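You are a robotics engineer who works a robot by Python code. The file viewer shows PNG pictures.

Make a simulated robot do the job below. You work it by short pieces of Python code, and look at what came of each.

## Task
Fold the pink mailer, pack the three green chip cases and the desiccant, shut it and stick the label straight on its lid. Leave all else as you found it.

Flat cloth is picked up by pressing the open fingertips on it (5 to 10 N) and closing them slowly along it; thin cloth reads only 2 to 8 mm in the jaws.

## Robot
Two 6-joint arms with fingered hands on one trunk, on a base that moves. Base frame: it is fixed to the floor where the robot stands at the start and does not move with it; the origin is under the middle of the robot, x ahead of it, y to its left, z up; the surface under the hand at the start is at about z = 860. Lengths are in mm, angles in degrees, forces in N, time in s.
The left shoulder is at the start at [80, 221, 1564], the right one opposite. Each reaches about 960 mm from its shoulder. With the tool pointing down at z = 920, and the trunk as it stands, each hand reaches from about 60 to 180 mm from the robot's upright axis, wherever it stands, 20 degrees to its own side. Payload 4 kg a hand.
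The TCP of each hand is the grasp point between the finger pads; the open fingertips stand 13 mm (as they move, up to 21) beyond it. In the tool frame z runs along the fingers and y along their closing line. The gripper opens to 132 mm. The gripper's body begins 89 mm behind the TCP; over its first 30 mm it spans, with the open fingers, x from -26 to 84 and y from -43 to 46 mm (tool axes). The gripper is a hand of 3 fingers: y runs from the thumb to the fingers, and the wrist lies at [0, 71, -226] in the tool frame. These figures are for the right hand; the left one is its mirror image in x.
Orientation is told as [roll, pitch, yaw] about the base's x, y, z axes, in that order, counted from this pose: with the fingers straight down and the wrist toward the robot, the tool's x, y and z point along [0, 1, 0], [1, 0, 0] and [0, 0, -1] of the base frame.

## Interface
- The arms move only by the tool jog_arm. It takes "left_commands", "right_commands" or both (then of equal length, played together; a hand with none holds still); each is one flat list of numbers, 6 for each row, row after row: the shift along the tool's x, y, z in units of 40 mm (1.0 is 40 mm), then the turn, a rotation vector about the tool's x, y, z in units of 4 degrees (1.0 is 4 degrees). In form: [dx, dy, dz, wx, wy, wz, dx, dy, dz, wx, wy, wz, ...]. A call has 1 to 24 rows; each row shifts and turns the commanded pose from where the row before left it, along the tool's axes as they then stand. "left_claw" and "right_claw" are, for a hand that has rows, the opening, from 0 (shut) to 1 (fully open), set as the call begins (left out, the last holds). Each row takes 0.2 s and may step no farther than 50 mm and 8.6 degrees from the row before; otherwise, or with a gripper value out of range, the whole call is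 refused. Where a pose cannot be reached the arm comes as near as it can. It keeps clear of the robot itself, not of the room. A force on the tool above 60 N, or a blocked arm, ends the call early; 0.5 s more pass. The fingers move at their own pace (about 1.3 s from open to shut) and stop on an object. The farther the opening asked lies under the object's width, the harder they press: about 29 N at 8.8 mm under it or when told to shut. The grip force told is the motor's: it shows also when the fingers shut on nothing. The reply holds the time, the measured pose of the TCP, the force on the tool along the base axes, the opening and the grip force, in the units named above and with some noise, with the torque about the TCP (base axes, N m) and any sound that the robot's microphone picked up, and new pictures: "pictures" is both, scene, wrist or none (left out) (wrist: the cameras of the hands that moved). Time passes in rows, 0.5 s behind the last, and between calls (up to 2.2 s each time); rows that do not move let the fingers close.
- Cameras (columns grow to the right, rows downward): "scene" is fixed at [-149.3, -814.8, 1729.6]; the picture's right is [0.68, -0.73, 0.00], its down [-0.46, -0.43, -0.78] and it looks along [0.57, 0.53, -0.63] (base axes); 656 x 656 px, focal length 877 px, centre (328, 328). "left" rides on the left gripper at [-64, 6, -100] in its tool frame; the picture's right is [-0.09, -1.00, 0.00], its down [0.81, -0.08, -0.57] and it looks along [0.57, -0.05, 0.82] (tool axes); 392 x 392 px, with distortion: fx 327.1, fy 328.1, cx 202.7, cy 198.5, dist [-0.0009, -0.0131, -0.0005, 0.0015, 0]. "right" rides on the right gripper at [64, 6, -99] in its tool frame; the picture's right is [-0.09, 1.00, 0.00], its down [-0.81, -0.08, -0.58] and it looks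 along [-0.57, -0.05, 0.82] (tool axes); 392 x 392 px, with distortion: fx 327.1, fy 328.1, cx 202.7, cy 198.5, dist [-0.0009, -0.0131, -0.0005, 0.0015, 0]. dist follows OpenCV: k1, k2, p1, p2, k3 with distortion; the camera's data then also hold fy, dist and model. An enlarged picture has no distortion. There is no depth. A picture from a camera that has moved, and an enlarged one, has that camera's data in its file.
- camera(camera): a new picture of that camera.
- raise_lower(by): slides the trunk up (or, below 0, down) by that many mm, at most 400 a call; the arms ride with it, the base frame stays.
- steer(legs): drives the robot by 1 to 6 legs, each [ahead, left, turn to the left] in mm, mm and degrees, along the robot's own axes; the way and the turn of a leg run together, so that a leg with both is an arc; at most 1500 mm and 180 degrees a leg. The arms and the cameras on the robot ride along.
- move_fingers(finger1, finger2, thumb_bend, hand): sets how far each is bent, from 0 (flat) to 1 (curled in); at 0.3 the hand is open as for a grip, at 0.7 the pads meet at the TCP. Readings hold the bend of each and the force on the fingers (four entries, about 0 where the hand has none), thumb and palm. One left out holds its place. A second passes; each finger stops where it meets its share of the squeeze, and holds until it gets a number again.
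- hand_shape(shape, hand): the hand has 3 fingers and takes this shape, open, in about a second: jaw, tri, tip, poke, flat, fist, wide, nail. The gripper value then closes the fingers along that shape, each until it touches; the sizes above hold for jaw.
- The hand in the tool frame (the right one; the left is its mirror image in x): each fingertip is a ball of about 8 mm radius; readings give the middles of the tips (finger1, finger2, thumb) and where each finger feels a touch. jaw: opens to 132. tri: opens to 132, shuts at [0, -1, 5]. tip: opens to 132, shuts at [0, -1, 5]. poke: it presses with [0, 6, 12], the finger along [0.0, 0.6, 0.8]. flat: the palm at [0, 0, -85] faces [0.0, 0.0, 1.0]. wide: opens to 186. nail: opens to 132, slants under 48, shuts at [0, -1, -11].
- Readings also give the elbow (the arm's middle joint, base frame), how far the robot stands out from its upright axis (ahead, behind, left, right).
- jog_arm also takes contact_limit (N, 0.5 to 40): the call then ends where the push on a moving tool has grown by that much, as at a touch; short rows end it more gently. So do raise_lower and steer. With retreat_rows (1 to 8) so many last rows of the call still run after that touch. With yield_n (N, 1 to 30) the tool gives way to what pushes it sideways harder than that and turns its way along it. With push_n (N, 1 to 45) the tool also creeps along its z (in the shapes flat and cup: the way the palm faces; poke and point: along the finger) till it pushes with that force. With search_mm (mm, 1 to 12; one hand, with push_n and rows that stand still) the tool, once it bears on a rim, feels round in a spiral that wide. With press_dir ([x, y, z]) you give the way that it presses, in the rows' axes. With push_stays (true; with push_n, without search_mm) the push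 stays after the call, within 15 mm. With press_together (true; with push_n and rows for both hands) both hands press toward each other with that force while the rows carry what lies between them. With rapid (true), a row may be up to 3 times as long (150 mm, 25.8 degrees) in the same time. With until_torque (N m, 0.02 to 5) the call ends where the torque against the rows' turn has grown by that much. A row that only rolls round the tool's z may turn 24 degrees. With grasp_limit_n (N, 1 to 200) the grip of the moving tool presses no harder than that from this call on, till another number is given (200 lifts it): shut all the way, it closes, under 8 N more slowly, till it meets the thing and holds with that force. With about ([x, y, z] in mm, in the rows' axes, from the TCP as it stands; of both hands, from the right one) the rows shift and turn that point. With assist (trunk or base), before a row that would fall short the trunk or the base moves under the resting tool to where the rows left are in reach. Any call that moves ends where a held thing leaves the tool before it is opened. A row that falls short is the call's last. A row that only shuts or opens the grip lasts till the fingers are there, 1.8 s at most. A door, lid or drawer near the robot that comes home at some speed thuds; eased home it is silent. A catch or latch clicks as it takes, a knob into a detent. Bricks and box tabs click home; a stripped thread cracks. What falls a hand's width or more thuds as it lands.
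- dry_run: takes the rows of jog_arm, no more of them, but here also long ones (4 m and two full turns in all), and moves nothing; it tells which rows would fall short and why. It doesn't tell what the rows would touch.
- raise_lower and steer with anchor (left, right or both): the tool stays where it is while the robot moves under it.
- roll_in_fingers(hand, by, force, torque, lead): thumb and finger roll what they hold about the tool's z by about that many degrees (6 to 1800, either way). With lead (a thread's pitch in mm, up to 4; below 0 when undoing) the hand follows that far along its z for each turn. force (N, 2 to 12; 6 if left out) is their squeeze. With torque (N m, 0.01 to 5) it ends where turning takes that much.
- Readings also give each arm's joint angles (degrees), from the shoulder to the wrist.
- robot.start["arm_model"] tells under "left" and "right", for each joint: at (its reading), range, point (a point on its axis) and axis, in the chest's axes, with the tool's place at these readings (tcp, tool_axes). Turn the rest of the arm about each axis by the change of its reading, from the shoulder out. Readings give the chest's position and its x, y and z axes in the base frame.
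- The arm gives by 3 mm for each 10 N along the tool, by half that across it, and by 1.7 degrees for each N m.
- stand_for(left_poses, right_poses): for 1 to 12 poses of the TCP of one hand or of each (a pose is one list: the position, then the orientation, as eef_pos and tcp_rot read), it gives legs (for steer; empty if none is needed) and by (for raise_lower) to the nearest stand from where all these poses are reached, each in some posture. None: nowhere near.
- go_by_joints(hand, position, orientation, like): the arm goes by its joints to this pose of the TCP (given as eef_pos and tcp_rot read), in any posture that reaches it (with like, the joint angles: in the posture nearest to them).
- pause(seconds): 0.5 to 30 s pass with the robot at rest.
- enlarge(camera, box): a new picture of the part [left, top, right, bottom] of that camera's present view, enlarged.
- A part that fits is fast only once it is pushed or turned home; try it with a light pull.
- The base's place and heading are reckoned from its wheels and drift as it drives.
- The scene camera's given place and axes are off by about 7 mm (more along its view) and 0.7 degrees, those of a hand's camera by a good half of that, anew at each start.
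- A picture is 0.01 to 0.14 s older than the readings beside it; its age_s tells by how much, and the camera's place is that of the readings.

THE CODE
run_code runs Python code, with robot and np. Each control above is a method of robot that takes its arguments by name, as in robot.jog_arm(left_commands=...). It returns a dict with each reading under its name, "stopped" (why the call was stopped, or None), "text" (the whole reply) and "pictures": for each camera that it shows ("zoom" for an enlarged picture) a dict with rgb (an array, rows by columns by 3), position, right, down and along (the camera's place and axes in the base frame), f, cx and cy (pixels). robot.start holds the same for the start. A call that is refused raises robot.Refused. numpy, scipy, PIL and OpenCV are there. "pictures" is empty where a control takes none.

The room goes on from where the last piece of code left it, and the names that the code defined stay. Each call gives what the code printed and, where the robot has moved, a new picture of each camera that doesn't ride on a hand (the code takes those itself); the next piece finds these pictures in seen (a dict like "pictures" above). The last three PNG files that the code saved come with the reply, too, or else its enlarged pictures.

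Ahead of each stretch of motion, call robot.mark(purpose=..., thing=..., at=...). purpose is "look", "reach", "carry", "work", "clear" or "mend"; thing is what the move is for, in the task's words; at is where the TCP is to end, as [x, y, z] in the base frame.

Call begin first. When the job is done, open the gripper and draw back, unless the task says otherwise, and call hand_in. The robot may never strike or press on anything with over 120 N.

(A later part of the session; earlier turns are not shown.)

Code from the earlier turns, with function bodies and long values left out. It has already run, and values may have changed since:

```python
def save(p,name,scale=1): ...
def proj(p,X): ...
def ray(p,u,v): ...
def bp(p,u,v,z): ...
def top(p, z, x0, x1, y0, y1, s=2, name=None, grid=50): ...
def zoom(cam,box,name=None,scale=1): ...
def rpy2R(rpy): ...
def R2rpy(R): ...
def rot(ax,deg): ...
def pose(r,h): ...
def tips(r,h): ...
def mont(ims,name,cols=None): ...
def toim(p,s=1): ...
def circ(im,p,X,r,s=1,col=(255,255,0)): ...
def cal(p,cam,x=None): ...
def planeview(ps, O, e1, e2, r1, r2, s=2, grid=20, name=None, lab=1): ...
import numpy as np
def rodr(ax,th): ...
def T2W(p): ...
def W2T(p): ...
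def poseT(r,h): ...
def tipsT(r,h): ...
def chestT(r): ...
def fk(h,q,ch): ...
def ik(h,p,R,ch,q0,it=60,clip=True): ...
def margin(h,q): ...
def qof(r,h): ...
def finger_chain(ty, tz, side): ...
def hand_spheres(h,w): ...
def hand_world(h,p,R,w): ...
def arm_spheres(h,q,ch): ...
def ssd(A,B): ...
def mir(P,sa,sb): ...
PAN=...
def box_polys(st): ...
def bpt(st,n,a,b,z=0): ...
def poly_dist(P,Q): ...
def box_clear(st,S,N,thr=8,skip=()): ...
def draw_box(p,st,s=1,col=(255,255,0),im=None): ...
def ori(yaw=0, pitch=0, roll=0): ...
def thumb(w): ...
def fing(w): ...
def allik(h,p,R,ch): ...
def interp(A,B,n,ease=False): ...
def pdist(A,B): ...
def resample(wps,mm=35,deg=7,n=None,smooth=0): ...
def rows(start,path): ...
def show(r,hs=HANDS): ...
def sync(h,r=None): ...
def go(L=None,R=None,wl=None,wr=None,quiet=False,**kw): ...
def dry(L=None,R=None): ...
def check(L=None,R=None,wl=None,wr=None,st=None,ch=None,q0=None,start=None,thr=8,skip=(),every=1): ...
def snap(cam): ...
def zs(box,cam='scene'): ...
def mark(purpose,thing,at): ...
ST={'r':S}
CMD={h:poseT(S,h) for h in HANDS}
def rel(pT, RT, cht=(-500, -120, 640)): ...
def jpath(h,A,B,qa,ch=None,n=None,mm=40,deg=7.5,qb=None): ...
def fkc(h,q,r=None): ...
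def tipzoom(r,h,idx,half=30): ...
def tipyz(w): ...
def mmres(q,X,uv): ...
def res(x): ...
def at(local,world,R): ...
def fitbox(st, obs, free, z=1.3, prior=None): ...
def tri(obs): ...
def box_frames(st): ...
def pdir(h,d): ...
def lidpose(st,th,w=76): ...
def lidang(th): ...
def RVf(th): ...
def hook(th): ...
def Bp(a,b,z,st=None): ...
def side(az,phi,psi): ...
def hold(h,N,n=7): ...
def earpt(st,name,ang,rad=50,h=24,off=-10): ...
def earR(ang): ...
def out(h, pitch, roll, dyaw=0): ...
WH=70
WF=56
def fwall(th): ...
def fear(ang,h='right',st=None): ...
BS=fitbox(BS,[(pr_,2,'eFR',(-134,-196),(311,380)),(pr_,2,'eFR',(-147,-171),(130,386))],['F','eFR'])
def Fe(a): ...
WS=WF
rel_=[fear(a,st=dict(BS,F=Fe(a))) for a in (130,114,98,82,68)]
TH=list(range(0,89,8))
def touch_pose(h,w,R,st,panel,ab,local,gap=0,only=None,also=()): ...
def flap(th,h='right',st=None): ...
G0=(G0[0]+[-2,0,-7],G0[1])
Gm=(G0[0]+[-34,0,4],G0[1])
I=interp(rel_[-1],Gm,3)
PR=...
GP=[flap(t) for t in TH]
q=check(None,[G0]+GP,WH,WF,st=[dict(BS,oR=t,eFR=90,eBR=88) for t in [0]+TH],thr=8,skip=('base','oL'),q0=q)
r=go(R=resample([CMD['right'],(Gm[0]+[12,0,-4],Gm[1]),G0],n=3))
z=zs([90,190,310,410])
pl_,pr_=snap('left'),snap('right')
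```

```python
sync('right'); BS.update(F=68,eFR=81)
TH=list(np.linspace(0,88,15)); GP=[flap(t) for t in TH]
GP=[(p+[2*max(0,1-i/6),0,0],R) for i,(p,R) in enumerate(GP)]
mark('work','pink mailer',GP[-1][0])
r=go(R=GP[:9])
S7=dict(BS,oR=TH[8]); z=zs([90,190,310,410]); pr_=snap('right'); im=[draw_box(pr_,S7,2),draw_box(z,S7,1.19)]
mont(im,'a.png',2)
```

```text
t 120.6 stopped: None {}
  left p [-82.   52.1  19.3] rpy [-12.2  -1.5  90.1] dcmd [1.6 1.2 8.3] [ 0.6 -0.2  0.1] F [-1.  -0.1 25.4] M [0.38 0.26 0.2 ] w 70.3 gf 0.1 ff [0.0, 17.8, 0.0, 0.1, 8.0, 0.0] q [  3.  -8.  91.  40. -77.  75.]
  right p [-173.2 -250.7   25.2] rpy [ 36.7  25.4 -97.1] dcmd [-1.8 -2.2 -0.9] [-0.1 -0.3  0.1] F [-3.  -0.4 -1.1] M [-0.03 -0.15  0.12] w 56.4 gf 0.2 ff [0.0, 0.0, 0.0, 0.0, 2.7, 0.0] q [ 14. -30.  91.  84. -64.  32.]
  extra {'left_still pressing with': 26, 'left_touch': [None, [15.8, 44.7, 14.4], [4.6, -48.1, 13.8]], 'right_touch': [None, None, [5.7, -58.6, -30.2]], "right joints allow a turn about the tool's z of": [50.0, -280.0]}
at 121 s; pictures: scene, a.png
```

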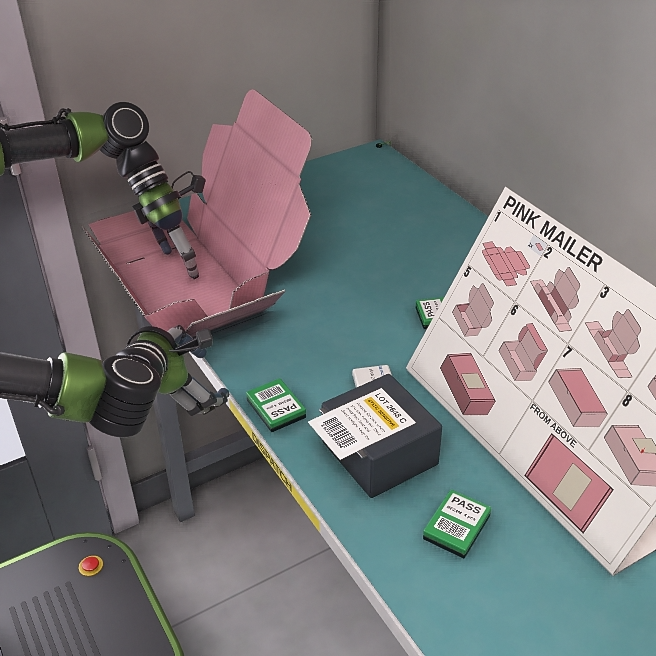

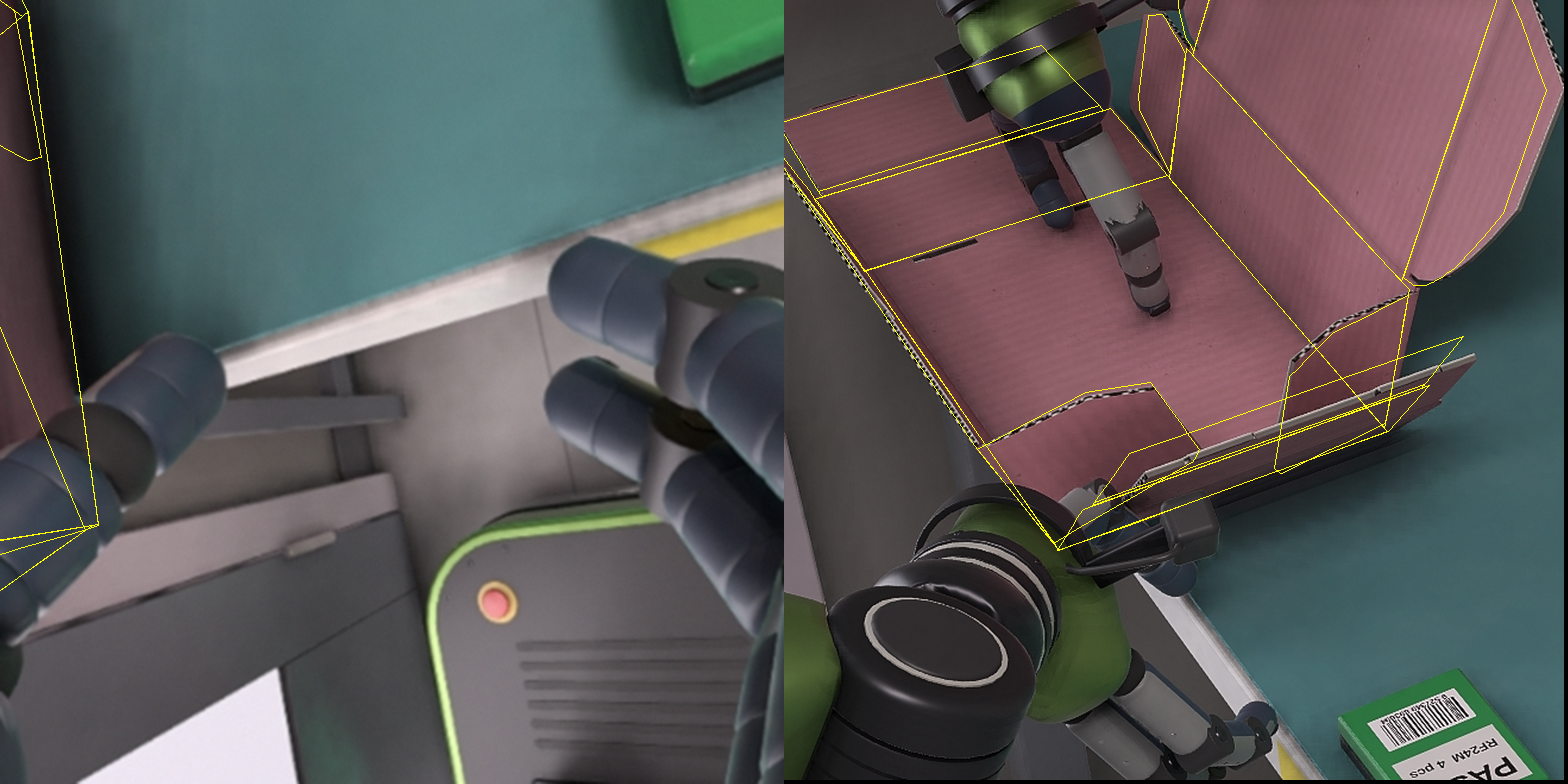

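```python
def flap2(th,a,rad,pit,rol,dy,h='right',st=None):
    st=st or BS; n='R' if h=='right' else 'L'; sb=-1 if h=='right' else 1
    return touch_pose(h,WS,out(h,pit,rol,dy),dict(st,**{'o'+n:th}),'o'+n,(a,sb*(123.5+rad)),thumb(WS),only='th',also=('s'+n,'i'+n))
K2=[(57,-57,88,-39,23,-7),(64,-57,96,-39,25,-5),(71,-57,104,-38,28,-3),(78,-56,112,-37,31,0),(84,-54,118,-35,33,0),(87,-42,121,-29,33,0),(88,-28,123,-22,32,0),(88,-14,124,-16,31,0),(88,-4,124,-12,30,0)]
GP=[flap2(*k) for k in K2]
q=check(None,GP,WH,WF,st=[dict(BS,oR=k[0],eFR=90,eBR=88,B=73) for k in K2],thr=8,skip=('base','oL'),every=2)
print([np.round(pdist(a,b),1).tolist() for a,b in zip([CMD['right']]+GP[:-1],GP)])
r=go(R=GP); print(tipsT(r,'right').round(1))
S7=dict(BS,oR=88,eFR=90,eBR=88); z=zs([90,190,310,410]); pl_,pr_=snap('left'),snap('right'); mont([draw_box(pr_,S7,2),draw_box(z,S7,1.19),draw_box(pl_,S7,2)],'a.png',2)
```

```text
0 | l [-84  51  11] q[  4  -7  88  41 -76  74] tab-4 | r [-172 -241   43] q[ 12 -30  94  85 -65  35] r{iR: (th, 0.4)} 
 2 | r [-170 -220   77] q[  9 -31 100  85 -66  40] r{iR: (th, 0.2)} 
 4 | r [-165 -191  100] q[  3 -30 103  87 -65  46] r{iR: (th, 0.1)} 
 6 | r [-138 -181  108] q[  2 -21 103  76 -74  66] r{iR: (th, 0.3)} 
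 8 | r [-114 -182  110] q[  2 -13  99  71 -82  78] r{iR: (th, 0.0)} 
[[18.7, 2.1], [19.6, 1.7], [20.3, 2.6], [20.8, 2.8], [17.3, 2.8], [15.0, 6.0], [14.9, 7.1], [14.5, 6.1], [10.3, 4.1]]
t 123.1 stopped: None {}
  left p [-83.5  51.   19. ] rpy [-12.2  -1.7  90.2] dcmd [0.1 0.  8. ] [ 0.8 -0.2  0.2] F [-1.5 -1.  26.5] M [0.52 0.29 0.18] w 70.0 gf 0.1 ff [0.0, 19.1, 0.0, 0.1, 7.4, 0.0] q [  3.  -8.  91.  40. -77.  75.]
  right p [-114.9 -184.3  109. ] rpy [ 12.   29.8 -90.1] dcmd [-1.3 -2.  -0.9] [-0.2  0.  -0.1] F [ 0.9 -0.9  0.1] M [-0.03 -0.02 -0.03] w 56.6 gf 0.0 ff [0.0, 0.1, 0.1, 0.0, 0.7, 0.1] q [  2. -14. 100.  71. -82.  78.]
  extra {'left_still pressing with': 26, 'left_touch': [None, [16.0, 44.6, 15.1], [4.5, -48.4, 14.2]], 'right_touch': [None, None, [-4.4, -44.7, 6.7]], "right joints allow a turn about the tool's z of": [70.0, -70.0]}
[[-102.8 -214.4   89.4]
 [-125.5 -211.9   84.3]
 [-114.2 -150.4  124.4]]
at 123 s; pictures: scene, a.png
```

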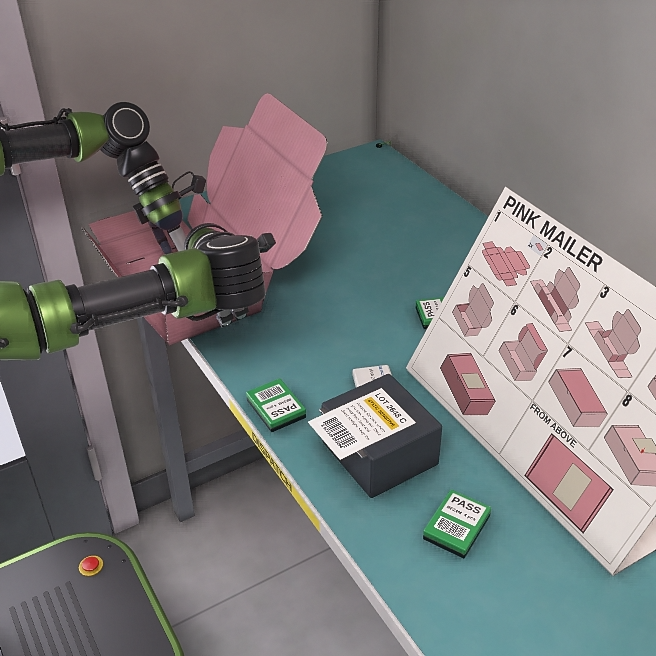

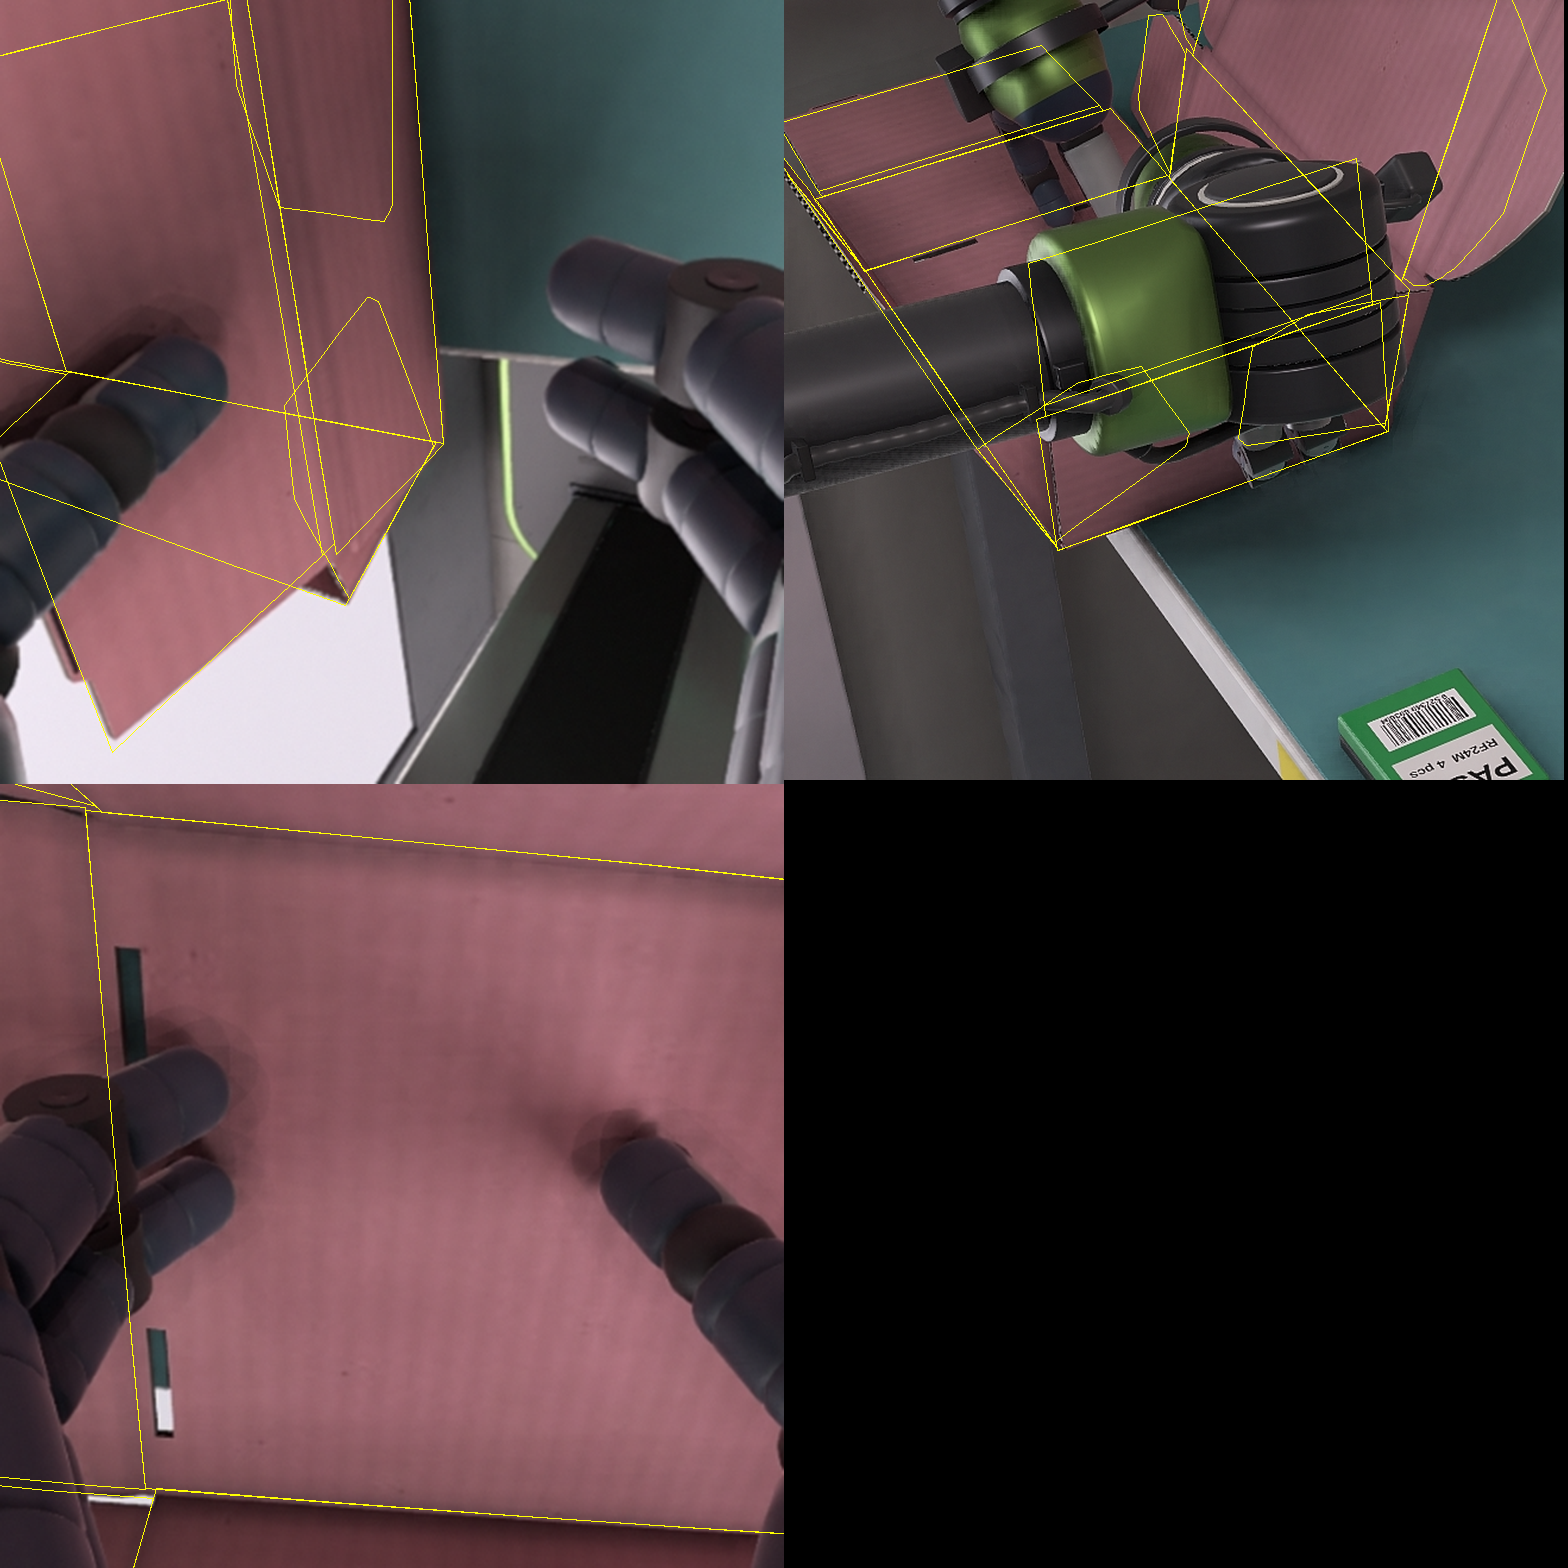

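```python
import inspect
r=ST['r']
show(r)
print({k:(v if not isinstance(v,(dict,str)) else type(v)) for k,v in r.items()})
print(CMD)
p=snap('scene'); print(p.keys())
print(proj(p,Bp(0,0,0)))
pr=snap('right'); pl=snap('left')
z=zs([150,230,430,510])
from PIL import Image
Image.fromarray(p['rgb']).save('a_scene.png')
Image.fromarray(z['rgb']).save('a_zoom.png')
mont([Image.fromarray(pl['rgb']).resize((700,700)),Image.fromarray(pr['rgb']).resize((700,700))],'a_hands.png')
```

```text
t 123.1 stopped: None {}
  left p [-83.5  51.   19. ] rpy [-12.2  -1.7  90.2] dcmd [0.1 0.  8. ] [ 0.8 -0.2  0.2] F [-1.5 -1.  26.5] M [0.52 0.29 0.18] w 70.0 gf 0.1 ff [0.0, 19.1, 0.0, 0.1, 7.4, 0.0] q [  3.  -8.  91.  40. -77.  75.]
  right p [-114.9 -184.3  109. ] rpy [ 12.   29.8 -90.1] dcmd [-1.3 -2.  -0.9] [-0.2  0.  -0.1] F [ 0.9 -0.9  0.1] M [-0.03 -0.02 -0.03] w 56.6 gf 0.0 ff [0.0, 0.1, 0.1, 0.0, 0.7, 0.1] q [  2. -14. 100.  71. -82.  78.]
  extra {'left_still pressing with': 26, 'left_touch': [None, [16.0, 44.6, 15.1], [4.5, -48.4, 14.2]], 'right_touch': [None, None, [-4.4, -44.7, 6.7]], "right joints allow a turn about the tool's z of": [70.0, -70.0]}
{'stopped': None, 'text': <class 'str'>, 'time': 123.1, 'left_eef_pos': [573.9, 229.2, 879.0], 'left_tcp_rot': [-12.2, -1.7, 74.2], 'left_force': [-1.7, -0.5, 26.5], 'left_still pressing with': 26, 'left_torque': [0.58, 0.14, 0.18], 'left_grip_width': 70.0, 'left_finger_force': 0.1, 'left_shape': <class 'str'>, 'left_bend': [0.49, 0.49, 0.49], 'left_finger forces': [0.0, 19.1, 0.0, 0.1, 7.4, 0.0], 'left_fingertips': [[-12.5, 42.8, 5.4], [12.6, 43.1, 4.8], [-0.3, -43.7, 4.0]], 'left_touch': [None, [16.0, 44.6, 15.1], [4.5, -48.4, 14.2]], 'left_joint angles': [2.9, -8.4, 0.0, 91.1, 40.1, -76.7, 75.4], 'left_elbow': [224.3, 382.7, 1178.9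], 'right_eef_pos': [478.7, 11.8, 969.0], 'right_tcp_rot': [12.0, 29.8, -106.1], 'right_force': [0.6, -1.1, 0.1], 'right_torque': [-0.03, -0.01, -0.03], 'right_grip_width': 56.6, 'right_finger_force': 0.0, 'right_shape': <class 'str'>, 'right_bend': [0.53, 0.53, 0.53], 'right_finger forces': [0.0, 0.1, 0.1, 0.0, 0.7, 0.1], 'right_fingertips': [[11.4, 35.9, 4.5], [-12.0, 36.2, 5.3], [-0.1, -37.1, 3.5]], 'right_touch': [None, None, [-4.4, -44.7, 6.7]], 'right_joint angles': [2.5, -13.5, 0.0, 100.0, 70.9, -82.3, 78.1], 'right_elbow': [63.9, -27.7, 1183.8], "right joints allow a turn about the tool's z of": [70.0, -70.0], 'trunk travel left (down, up)': [-811.0, 29.0], 'robot x, y, heading': [100.6, 188.1, -16.4], 'stands out': [505.0, 290.0, 297.0, 297.0], 'chest position': [98.0, 186.6, 1558.8], 'chest axes': [[0.9597, -0.281, 0.0009], [0.281, 0.9597, 0.0011], [-0.0012, -0.0008, 1.0]], 'pictures': <class 'dict'>}
{'left': (array([-83.59,  50.93,  10.97]), array([[-0.98,  0.  ,  0.21],
       [ 0.  ,  1.  ,  0.02],
       [-0.21,  0.02, -0.98]])), 'right': (array([-113.56, -182.28,  109.94]), array([[ 0.98,  0.  ,  0.21],
       [-0.1 , -0.87,  0.49],
       [ 0.18, -0.5 , -0.85]]))}
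dict_keys(['position', 'right', 'down', 'along', 'f', 'cx', 'cy', 'age_s', 'rgb'])
[ 27.26 882.6 ]
at 123 s; pictures: a_scene.png, a_zoom.png, a_hands.png
```

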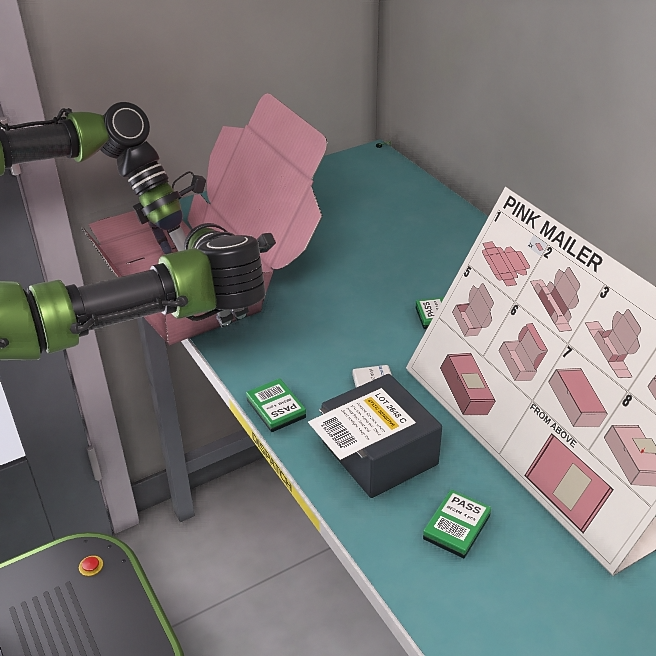

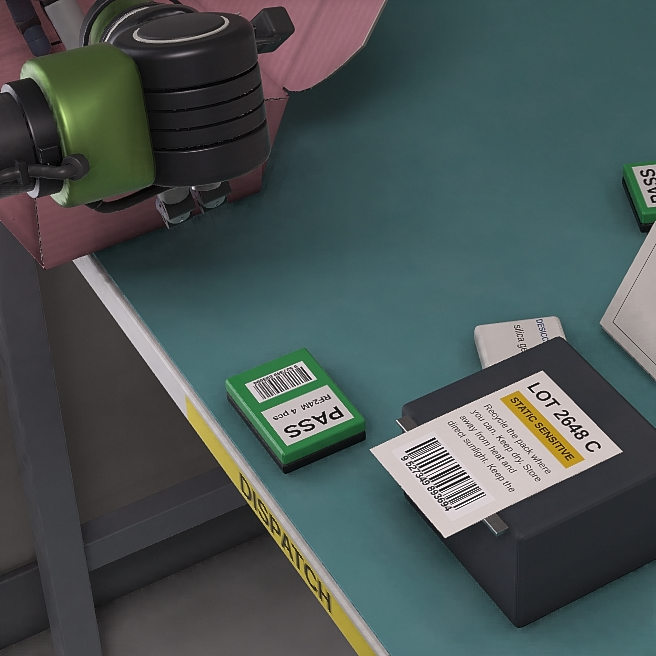

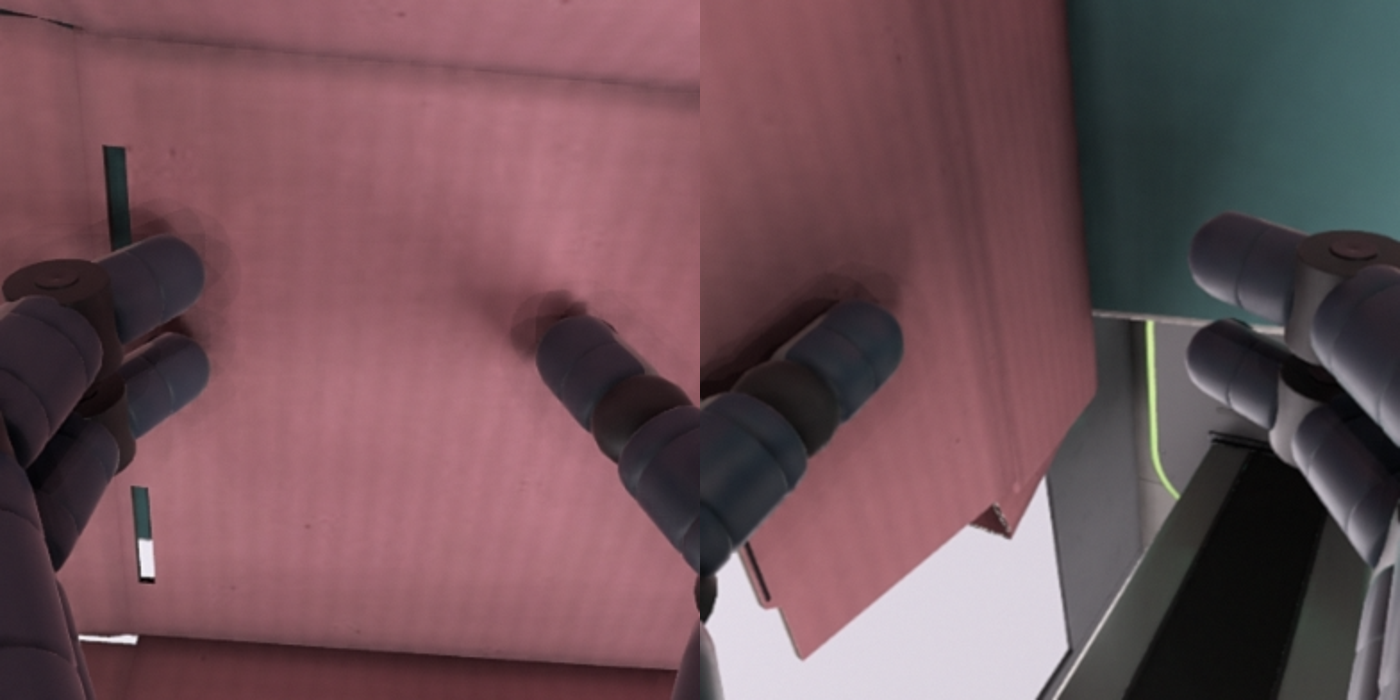

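```python
S=dict(BS); S.update(B=65,eBR=90,eFR=90,oR=86,sR=0,iR=0)
print(proj(p,T2W(Bp(0,0,0))))
z=zs([90,190,310,410])
im1=draw_box(z,S,1); im2=draw_box(pr,S,2)
print(type(im1),im1.size,im2.size)
mont([im1.resize((784,784)),im2],'a_ov.png')
print(thumb(56),fing(56),thumb(20),thumb(0),thumb(132))
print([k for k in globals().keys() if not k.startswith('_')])
```

```text
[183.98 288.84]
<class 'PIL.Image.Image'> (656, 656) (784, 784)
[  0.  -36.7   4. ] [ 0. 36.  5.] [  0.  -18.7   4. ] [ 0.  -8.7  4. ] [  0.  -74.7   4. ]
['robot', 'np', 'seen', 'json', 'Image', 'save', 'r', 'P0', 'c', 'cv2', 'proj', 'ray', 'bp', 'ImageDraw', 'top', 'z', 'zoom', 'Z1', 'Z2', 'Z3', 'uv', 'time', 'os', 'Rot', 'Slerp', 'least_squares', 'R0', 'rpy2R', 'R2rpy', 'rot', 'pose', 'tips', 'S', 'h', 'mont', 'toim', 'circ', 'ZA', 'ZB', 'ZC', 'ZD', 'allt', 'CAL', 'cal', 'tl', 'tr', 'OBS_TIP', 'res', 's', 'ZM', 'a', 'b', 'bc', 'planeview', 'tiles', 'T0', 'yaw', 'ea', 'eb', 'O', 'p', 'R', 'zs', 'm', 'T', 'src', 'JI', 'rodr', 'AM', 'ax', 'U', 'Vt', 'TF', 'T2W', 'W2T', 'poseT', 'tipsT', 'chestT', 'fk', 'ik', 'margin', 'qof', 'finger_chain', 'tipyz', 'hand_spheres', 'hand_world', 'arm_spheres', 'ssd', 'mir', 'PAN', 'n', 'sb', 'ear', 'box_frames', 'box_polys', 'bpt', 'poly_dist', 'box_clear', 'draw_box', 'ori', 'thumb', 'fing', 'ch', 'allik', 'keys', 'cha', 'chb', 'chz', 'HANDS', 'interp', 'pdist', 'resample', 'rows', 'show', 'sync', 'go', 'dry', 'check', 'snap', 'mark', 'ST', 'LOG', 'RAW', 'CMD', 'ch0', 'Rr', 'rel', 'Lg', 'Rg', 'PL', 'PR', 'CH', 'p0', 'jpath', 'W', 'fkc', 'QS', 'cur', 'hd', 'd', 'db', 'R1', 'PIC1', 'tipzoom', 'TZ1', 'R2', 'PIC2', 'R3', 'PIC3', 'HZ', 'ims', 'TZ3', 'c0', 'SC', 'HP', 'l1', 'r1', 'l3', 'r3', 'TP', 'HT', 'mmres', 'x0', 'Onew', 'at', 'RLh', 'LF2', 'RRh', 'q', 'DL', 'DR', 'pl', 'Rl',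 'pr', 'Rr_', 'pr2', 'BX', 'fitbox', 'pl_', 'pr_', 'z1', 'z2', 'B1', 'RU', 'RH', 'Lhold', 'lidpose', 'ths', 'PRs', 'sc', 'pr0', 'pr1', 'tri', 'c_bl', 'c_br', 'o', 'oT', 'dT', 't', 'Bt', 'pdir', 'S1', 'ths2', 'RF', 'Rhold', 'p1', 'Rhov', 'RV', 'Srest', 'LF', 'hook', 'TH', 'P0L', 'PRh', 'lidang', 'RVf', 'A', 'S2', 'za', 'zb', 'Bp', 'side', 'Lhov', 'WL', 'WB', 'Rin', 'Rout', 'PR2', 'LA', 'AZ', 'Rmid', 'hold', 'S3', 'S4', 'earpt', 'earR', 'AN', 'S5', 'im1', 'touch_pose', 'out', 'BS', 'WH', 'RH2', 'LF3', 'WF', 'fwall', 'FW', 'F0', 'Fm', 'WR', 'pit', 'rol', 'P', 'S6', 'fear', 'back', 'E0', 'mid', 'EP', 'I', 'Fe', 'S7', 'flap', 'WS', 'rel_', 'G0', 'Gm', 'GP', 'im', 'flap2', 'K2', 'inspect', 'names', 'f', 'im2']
at 123 s; pictures: a_ov.png
```

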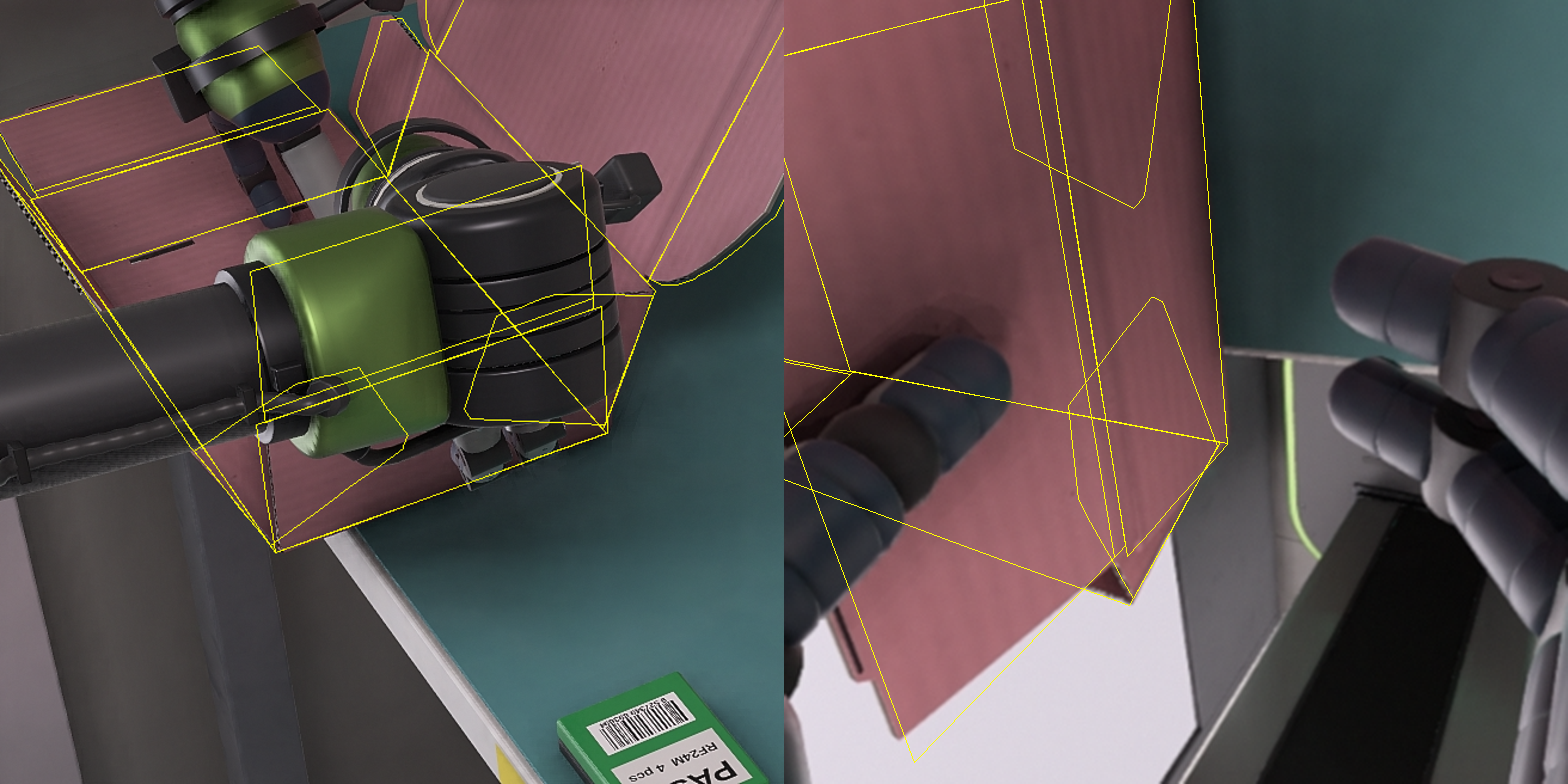

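```python
z=zs([20,192,220,392],'right')
S.update(oR=81,sR=6,iR=6)
mont([Image.fromarray(z['rgb']).resize((784,784)),draw_box(z,S,1).resize((784,784))],'a_ov.png')
print(z['rgb'].shape)
```

```text
(392, 392, 3)
at 123 s; pictures: a_ov.png
```

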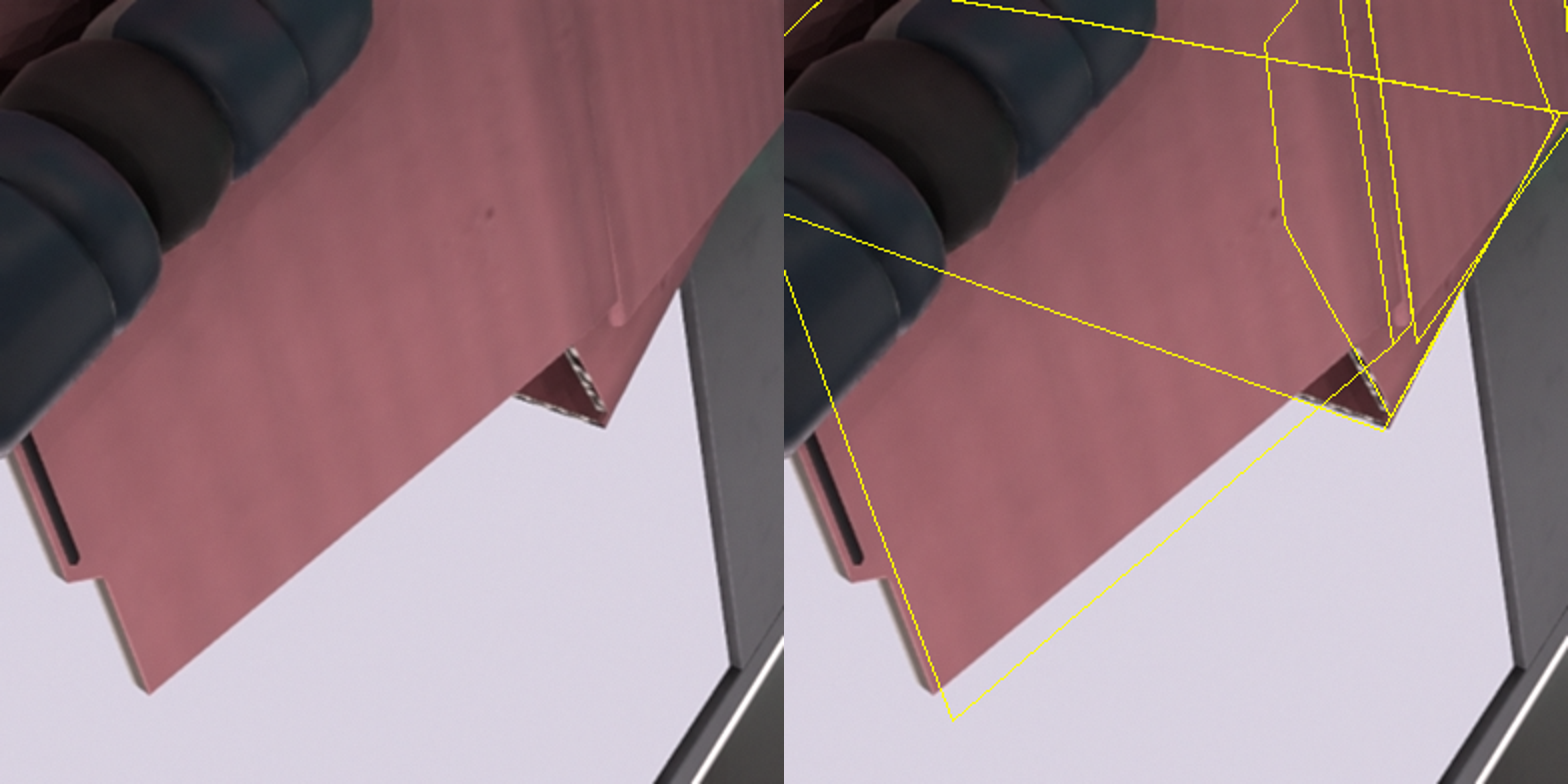

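```python
def rollp(g,r=52,rol=30,w=56,a=-6,pit=-12,off=11,h='right',dy=0,st=None):
    sg=-1 if h=='right' else 1
    G=np.radians(g)
    s=-2-r*np.sin(G)+off*np.cos(G); z=77+r*np.cos(G)+off*np.sin(G)
    R=out(h,pit,rol,dy)
    return at(thumb(w),Bp(a,sg*(123.5+s),z,st),R)
print(rollp(0),CMD['right'])
P=resample([CMD['right']]+[rollp(g) for g in (5,15,25,35,45)],mm=8,deg=5)
print(len(P))
for x in P: print(np.round(x[0],1))
```

```text
(array([-115.53, -174.95,  114.04]), array([[ 0.98,  0.  ,  0.21],
       [-0.1 , -0.87,  0.49],
       [ 0.18, -0.5 , -0.85]])) (array([-113.56, -182.28,  109.94]), array([[ 0.98,  0.  ,  0.21],
       [-0.1 , -0.87,  0.49],
       [ 0.18, -0.5 , -0.85]]))
7
[-114.6 -175.7  112.6]
[-115.5 -169.1  114.8]
[-115.5 -161.9  115.1]
[-115.4 -154.8  114.2]
[-115.4 -147.9  112.5]
[-115.4 -141.3  109.9]
[-115.4 -135.   106.6]
at 123 s; pictures: none, as the robot has not moved
```

```python
mark('work','right side wall of the pink mailer',P[-1][0])
r=go(R=P,contact_limit=8)
pr=snap('right'); z=zs([90,190,310,410])
S.update(oR=90,sR=22,iR=22)
mont([Image.fromarray(z['rgb']).resize((784,784)),Image.fromarray(pr['rgb']).resize((784,784))],'a_raw.png')
mont([draw_box(z,S,1).resize((784,784)),draw_box(pr,S,2)],'a_ov.png')
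```

```text
t 125.7 stopped: None {}
  left p [-83.5  51.   19. ] rpy [-12.2  -1.6  90.1] dcmd [0.1 0.  8. ] [ 0.7 -0.2  0.1] F [-2.1 -0.3 25.8] M [0.4  0.29 0.17] w 70.4 gf 0.1 ff [0.1, 17.9, 0.1, 0.0, 8.7, 0.0] q [  3.  -8.  91.  40. -77.  75.]
  right p [-114.3 -137.1  107.4] rpy [ 12.1  30.  -90. ] dcmd [ 1.1 -2.1  0.8] [ 0.  -0.1 -0. ] F [ 0.7 -2.1  0.6] M [ 0.11 -0.01  0.05] w 55.7 gf 0.1 ff [0.0, 0.0, 0.1, 0.0, 2.8, 0.1] q [ -7. -13.  99.  71. -73.  81.]
  extra {'left_still pressing with': 26, 'left_touch': [None, [16.6, 45.6, 14.0], [4.5, -48.3, 14.3]], 'right_touch': [None, None, [-4.7, -40.1, 14.8]], "right joints allow a turn about the tool's z of": [60.0, -270.0]}
at 126 s; pictures: scene, a_raw.png, a_ov.png
```

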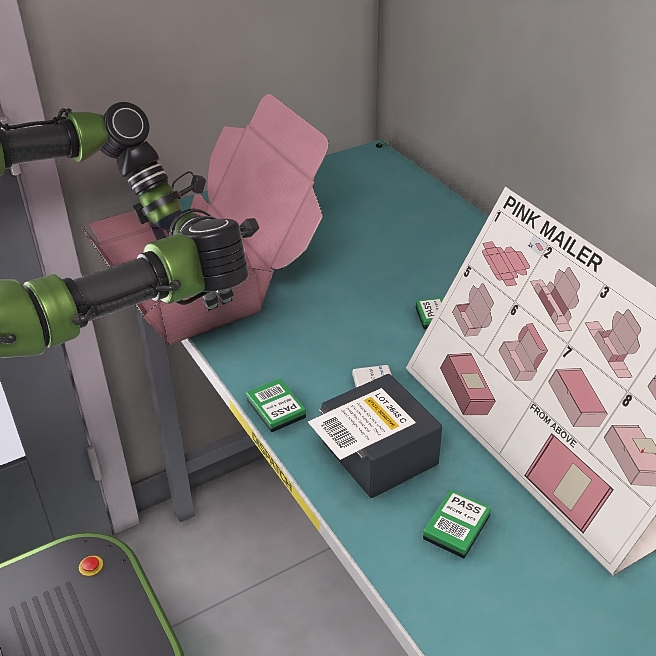

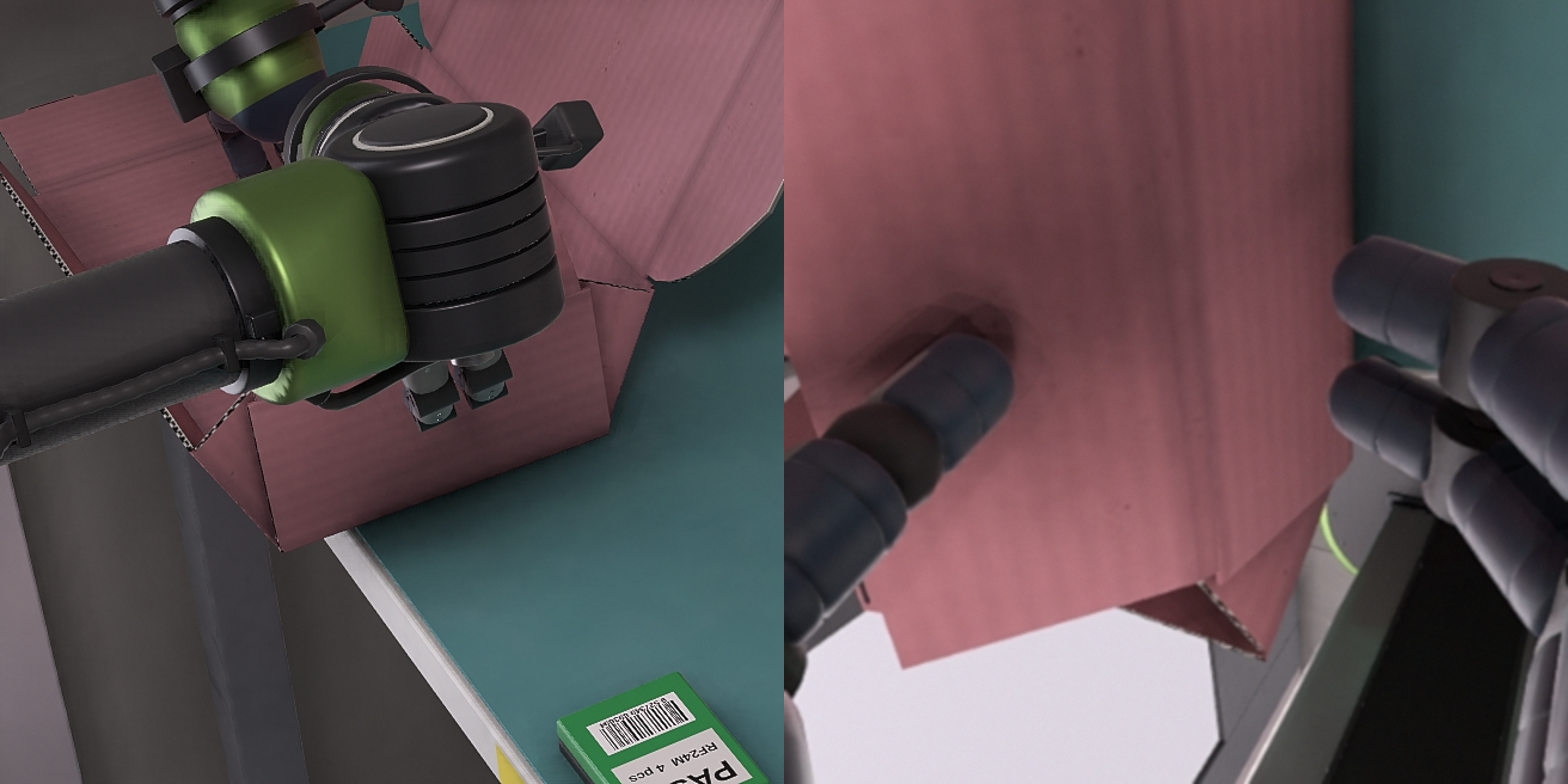

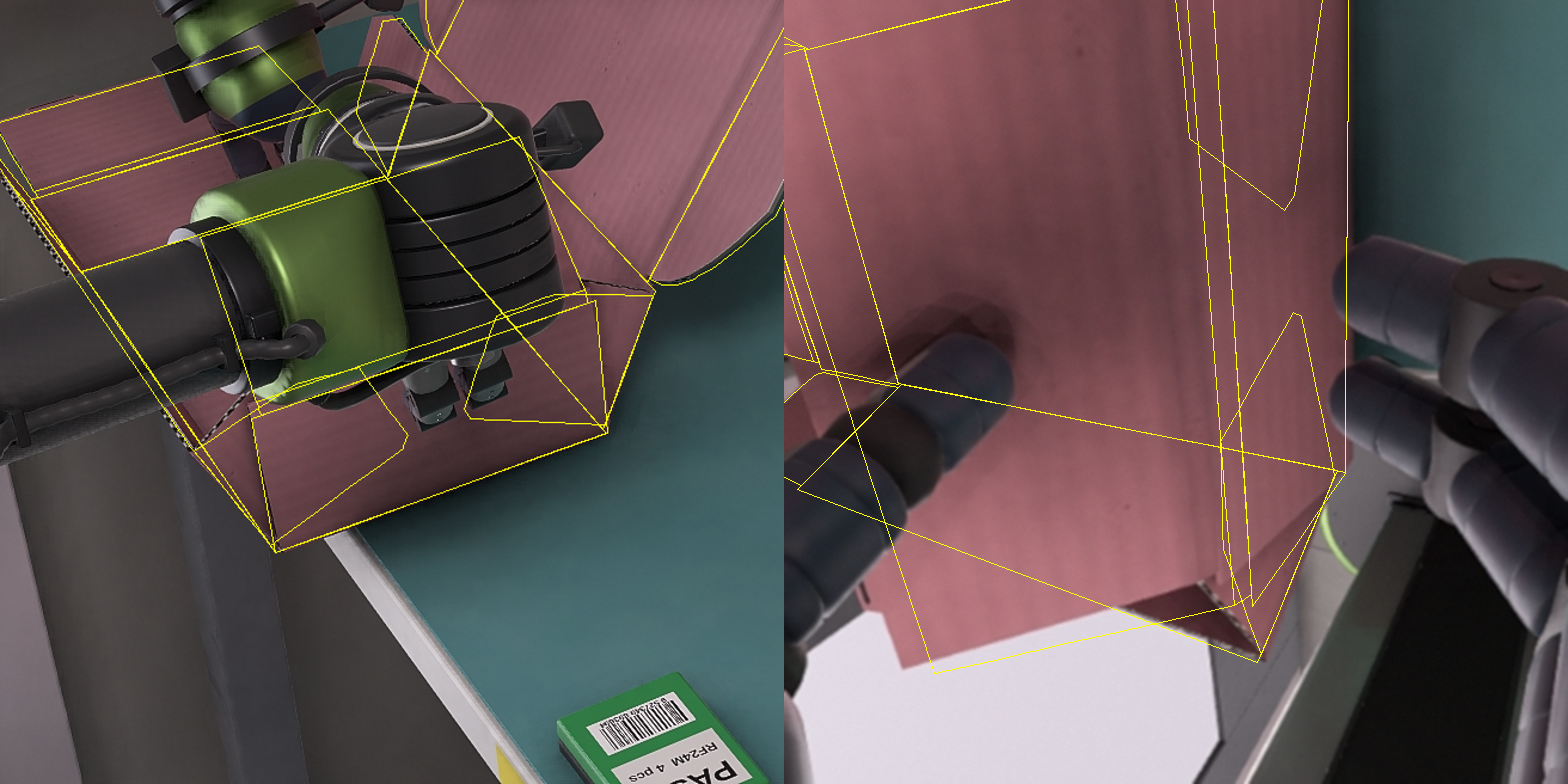

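```python
k=784/656
obs=[(z,k,'oR',(80.5,-197.3),(593,287)),(z,k,'oR',(-80.5,-197.3),(248,408)),(pr,2,'oR',(-80.5,-197.3),(438,590)),(pr,2,'iR',(-73.7,-276),(119,668)),(pr,2,'F',(-152.6,-120.5),(480,660)),(z,k,'F',(-152.6,-120.5),(192,452))]
S.update(oR=97,sR=18,iR=18)
S1_=fitbox(S,obs,['oR','iR','F'],z=0)
print(S1_)
z2=zs([225,240,285,300]); z3=zs([125,285,185,345])
mont([Image.fromarray(z2['rgb']),Image.fromarray(z3['rgb'])],'a_raw.png')
```

```text
{'oR': 97.6, 'iR': 15.2, 'F': 67.9} res [-2.9  1.5 -2.1 -0.3 -0.4  1.3  1.3  0.1 -1.9  1.  -0.5 -1.8]
{'a': -108.16776607908372, 'b': -8.736147205266127, 'yaw': -0.22771938720930265, 'B': 65, 'lid': -9.285715430571702, 'wR': 7.179126631843033, 'eBR': 90, 'eBL': -10.93559947343595, 'F': 67.87703820831194, 'eFR': 90, 'oR': 97.64903551563364, 'sR': 18, 'iR': 15.242273607590306}
at 126 s; pictures: a_raw.png
```

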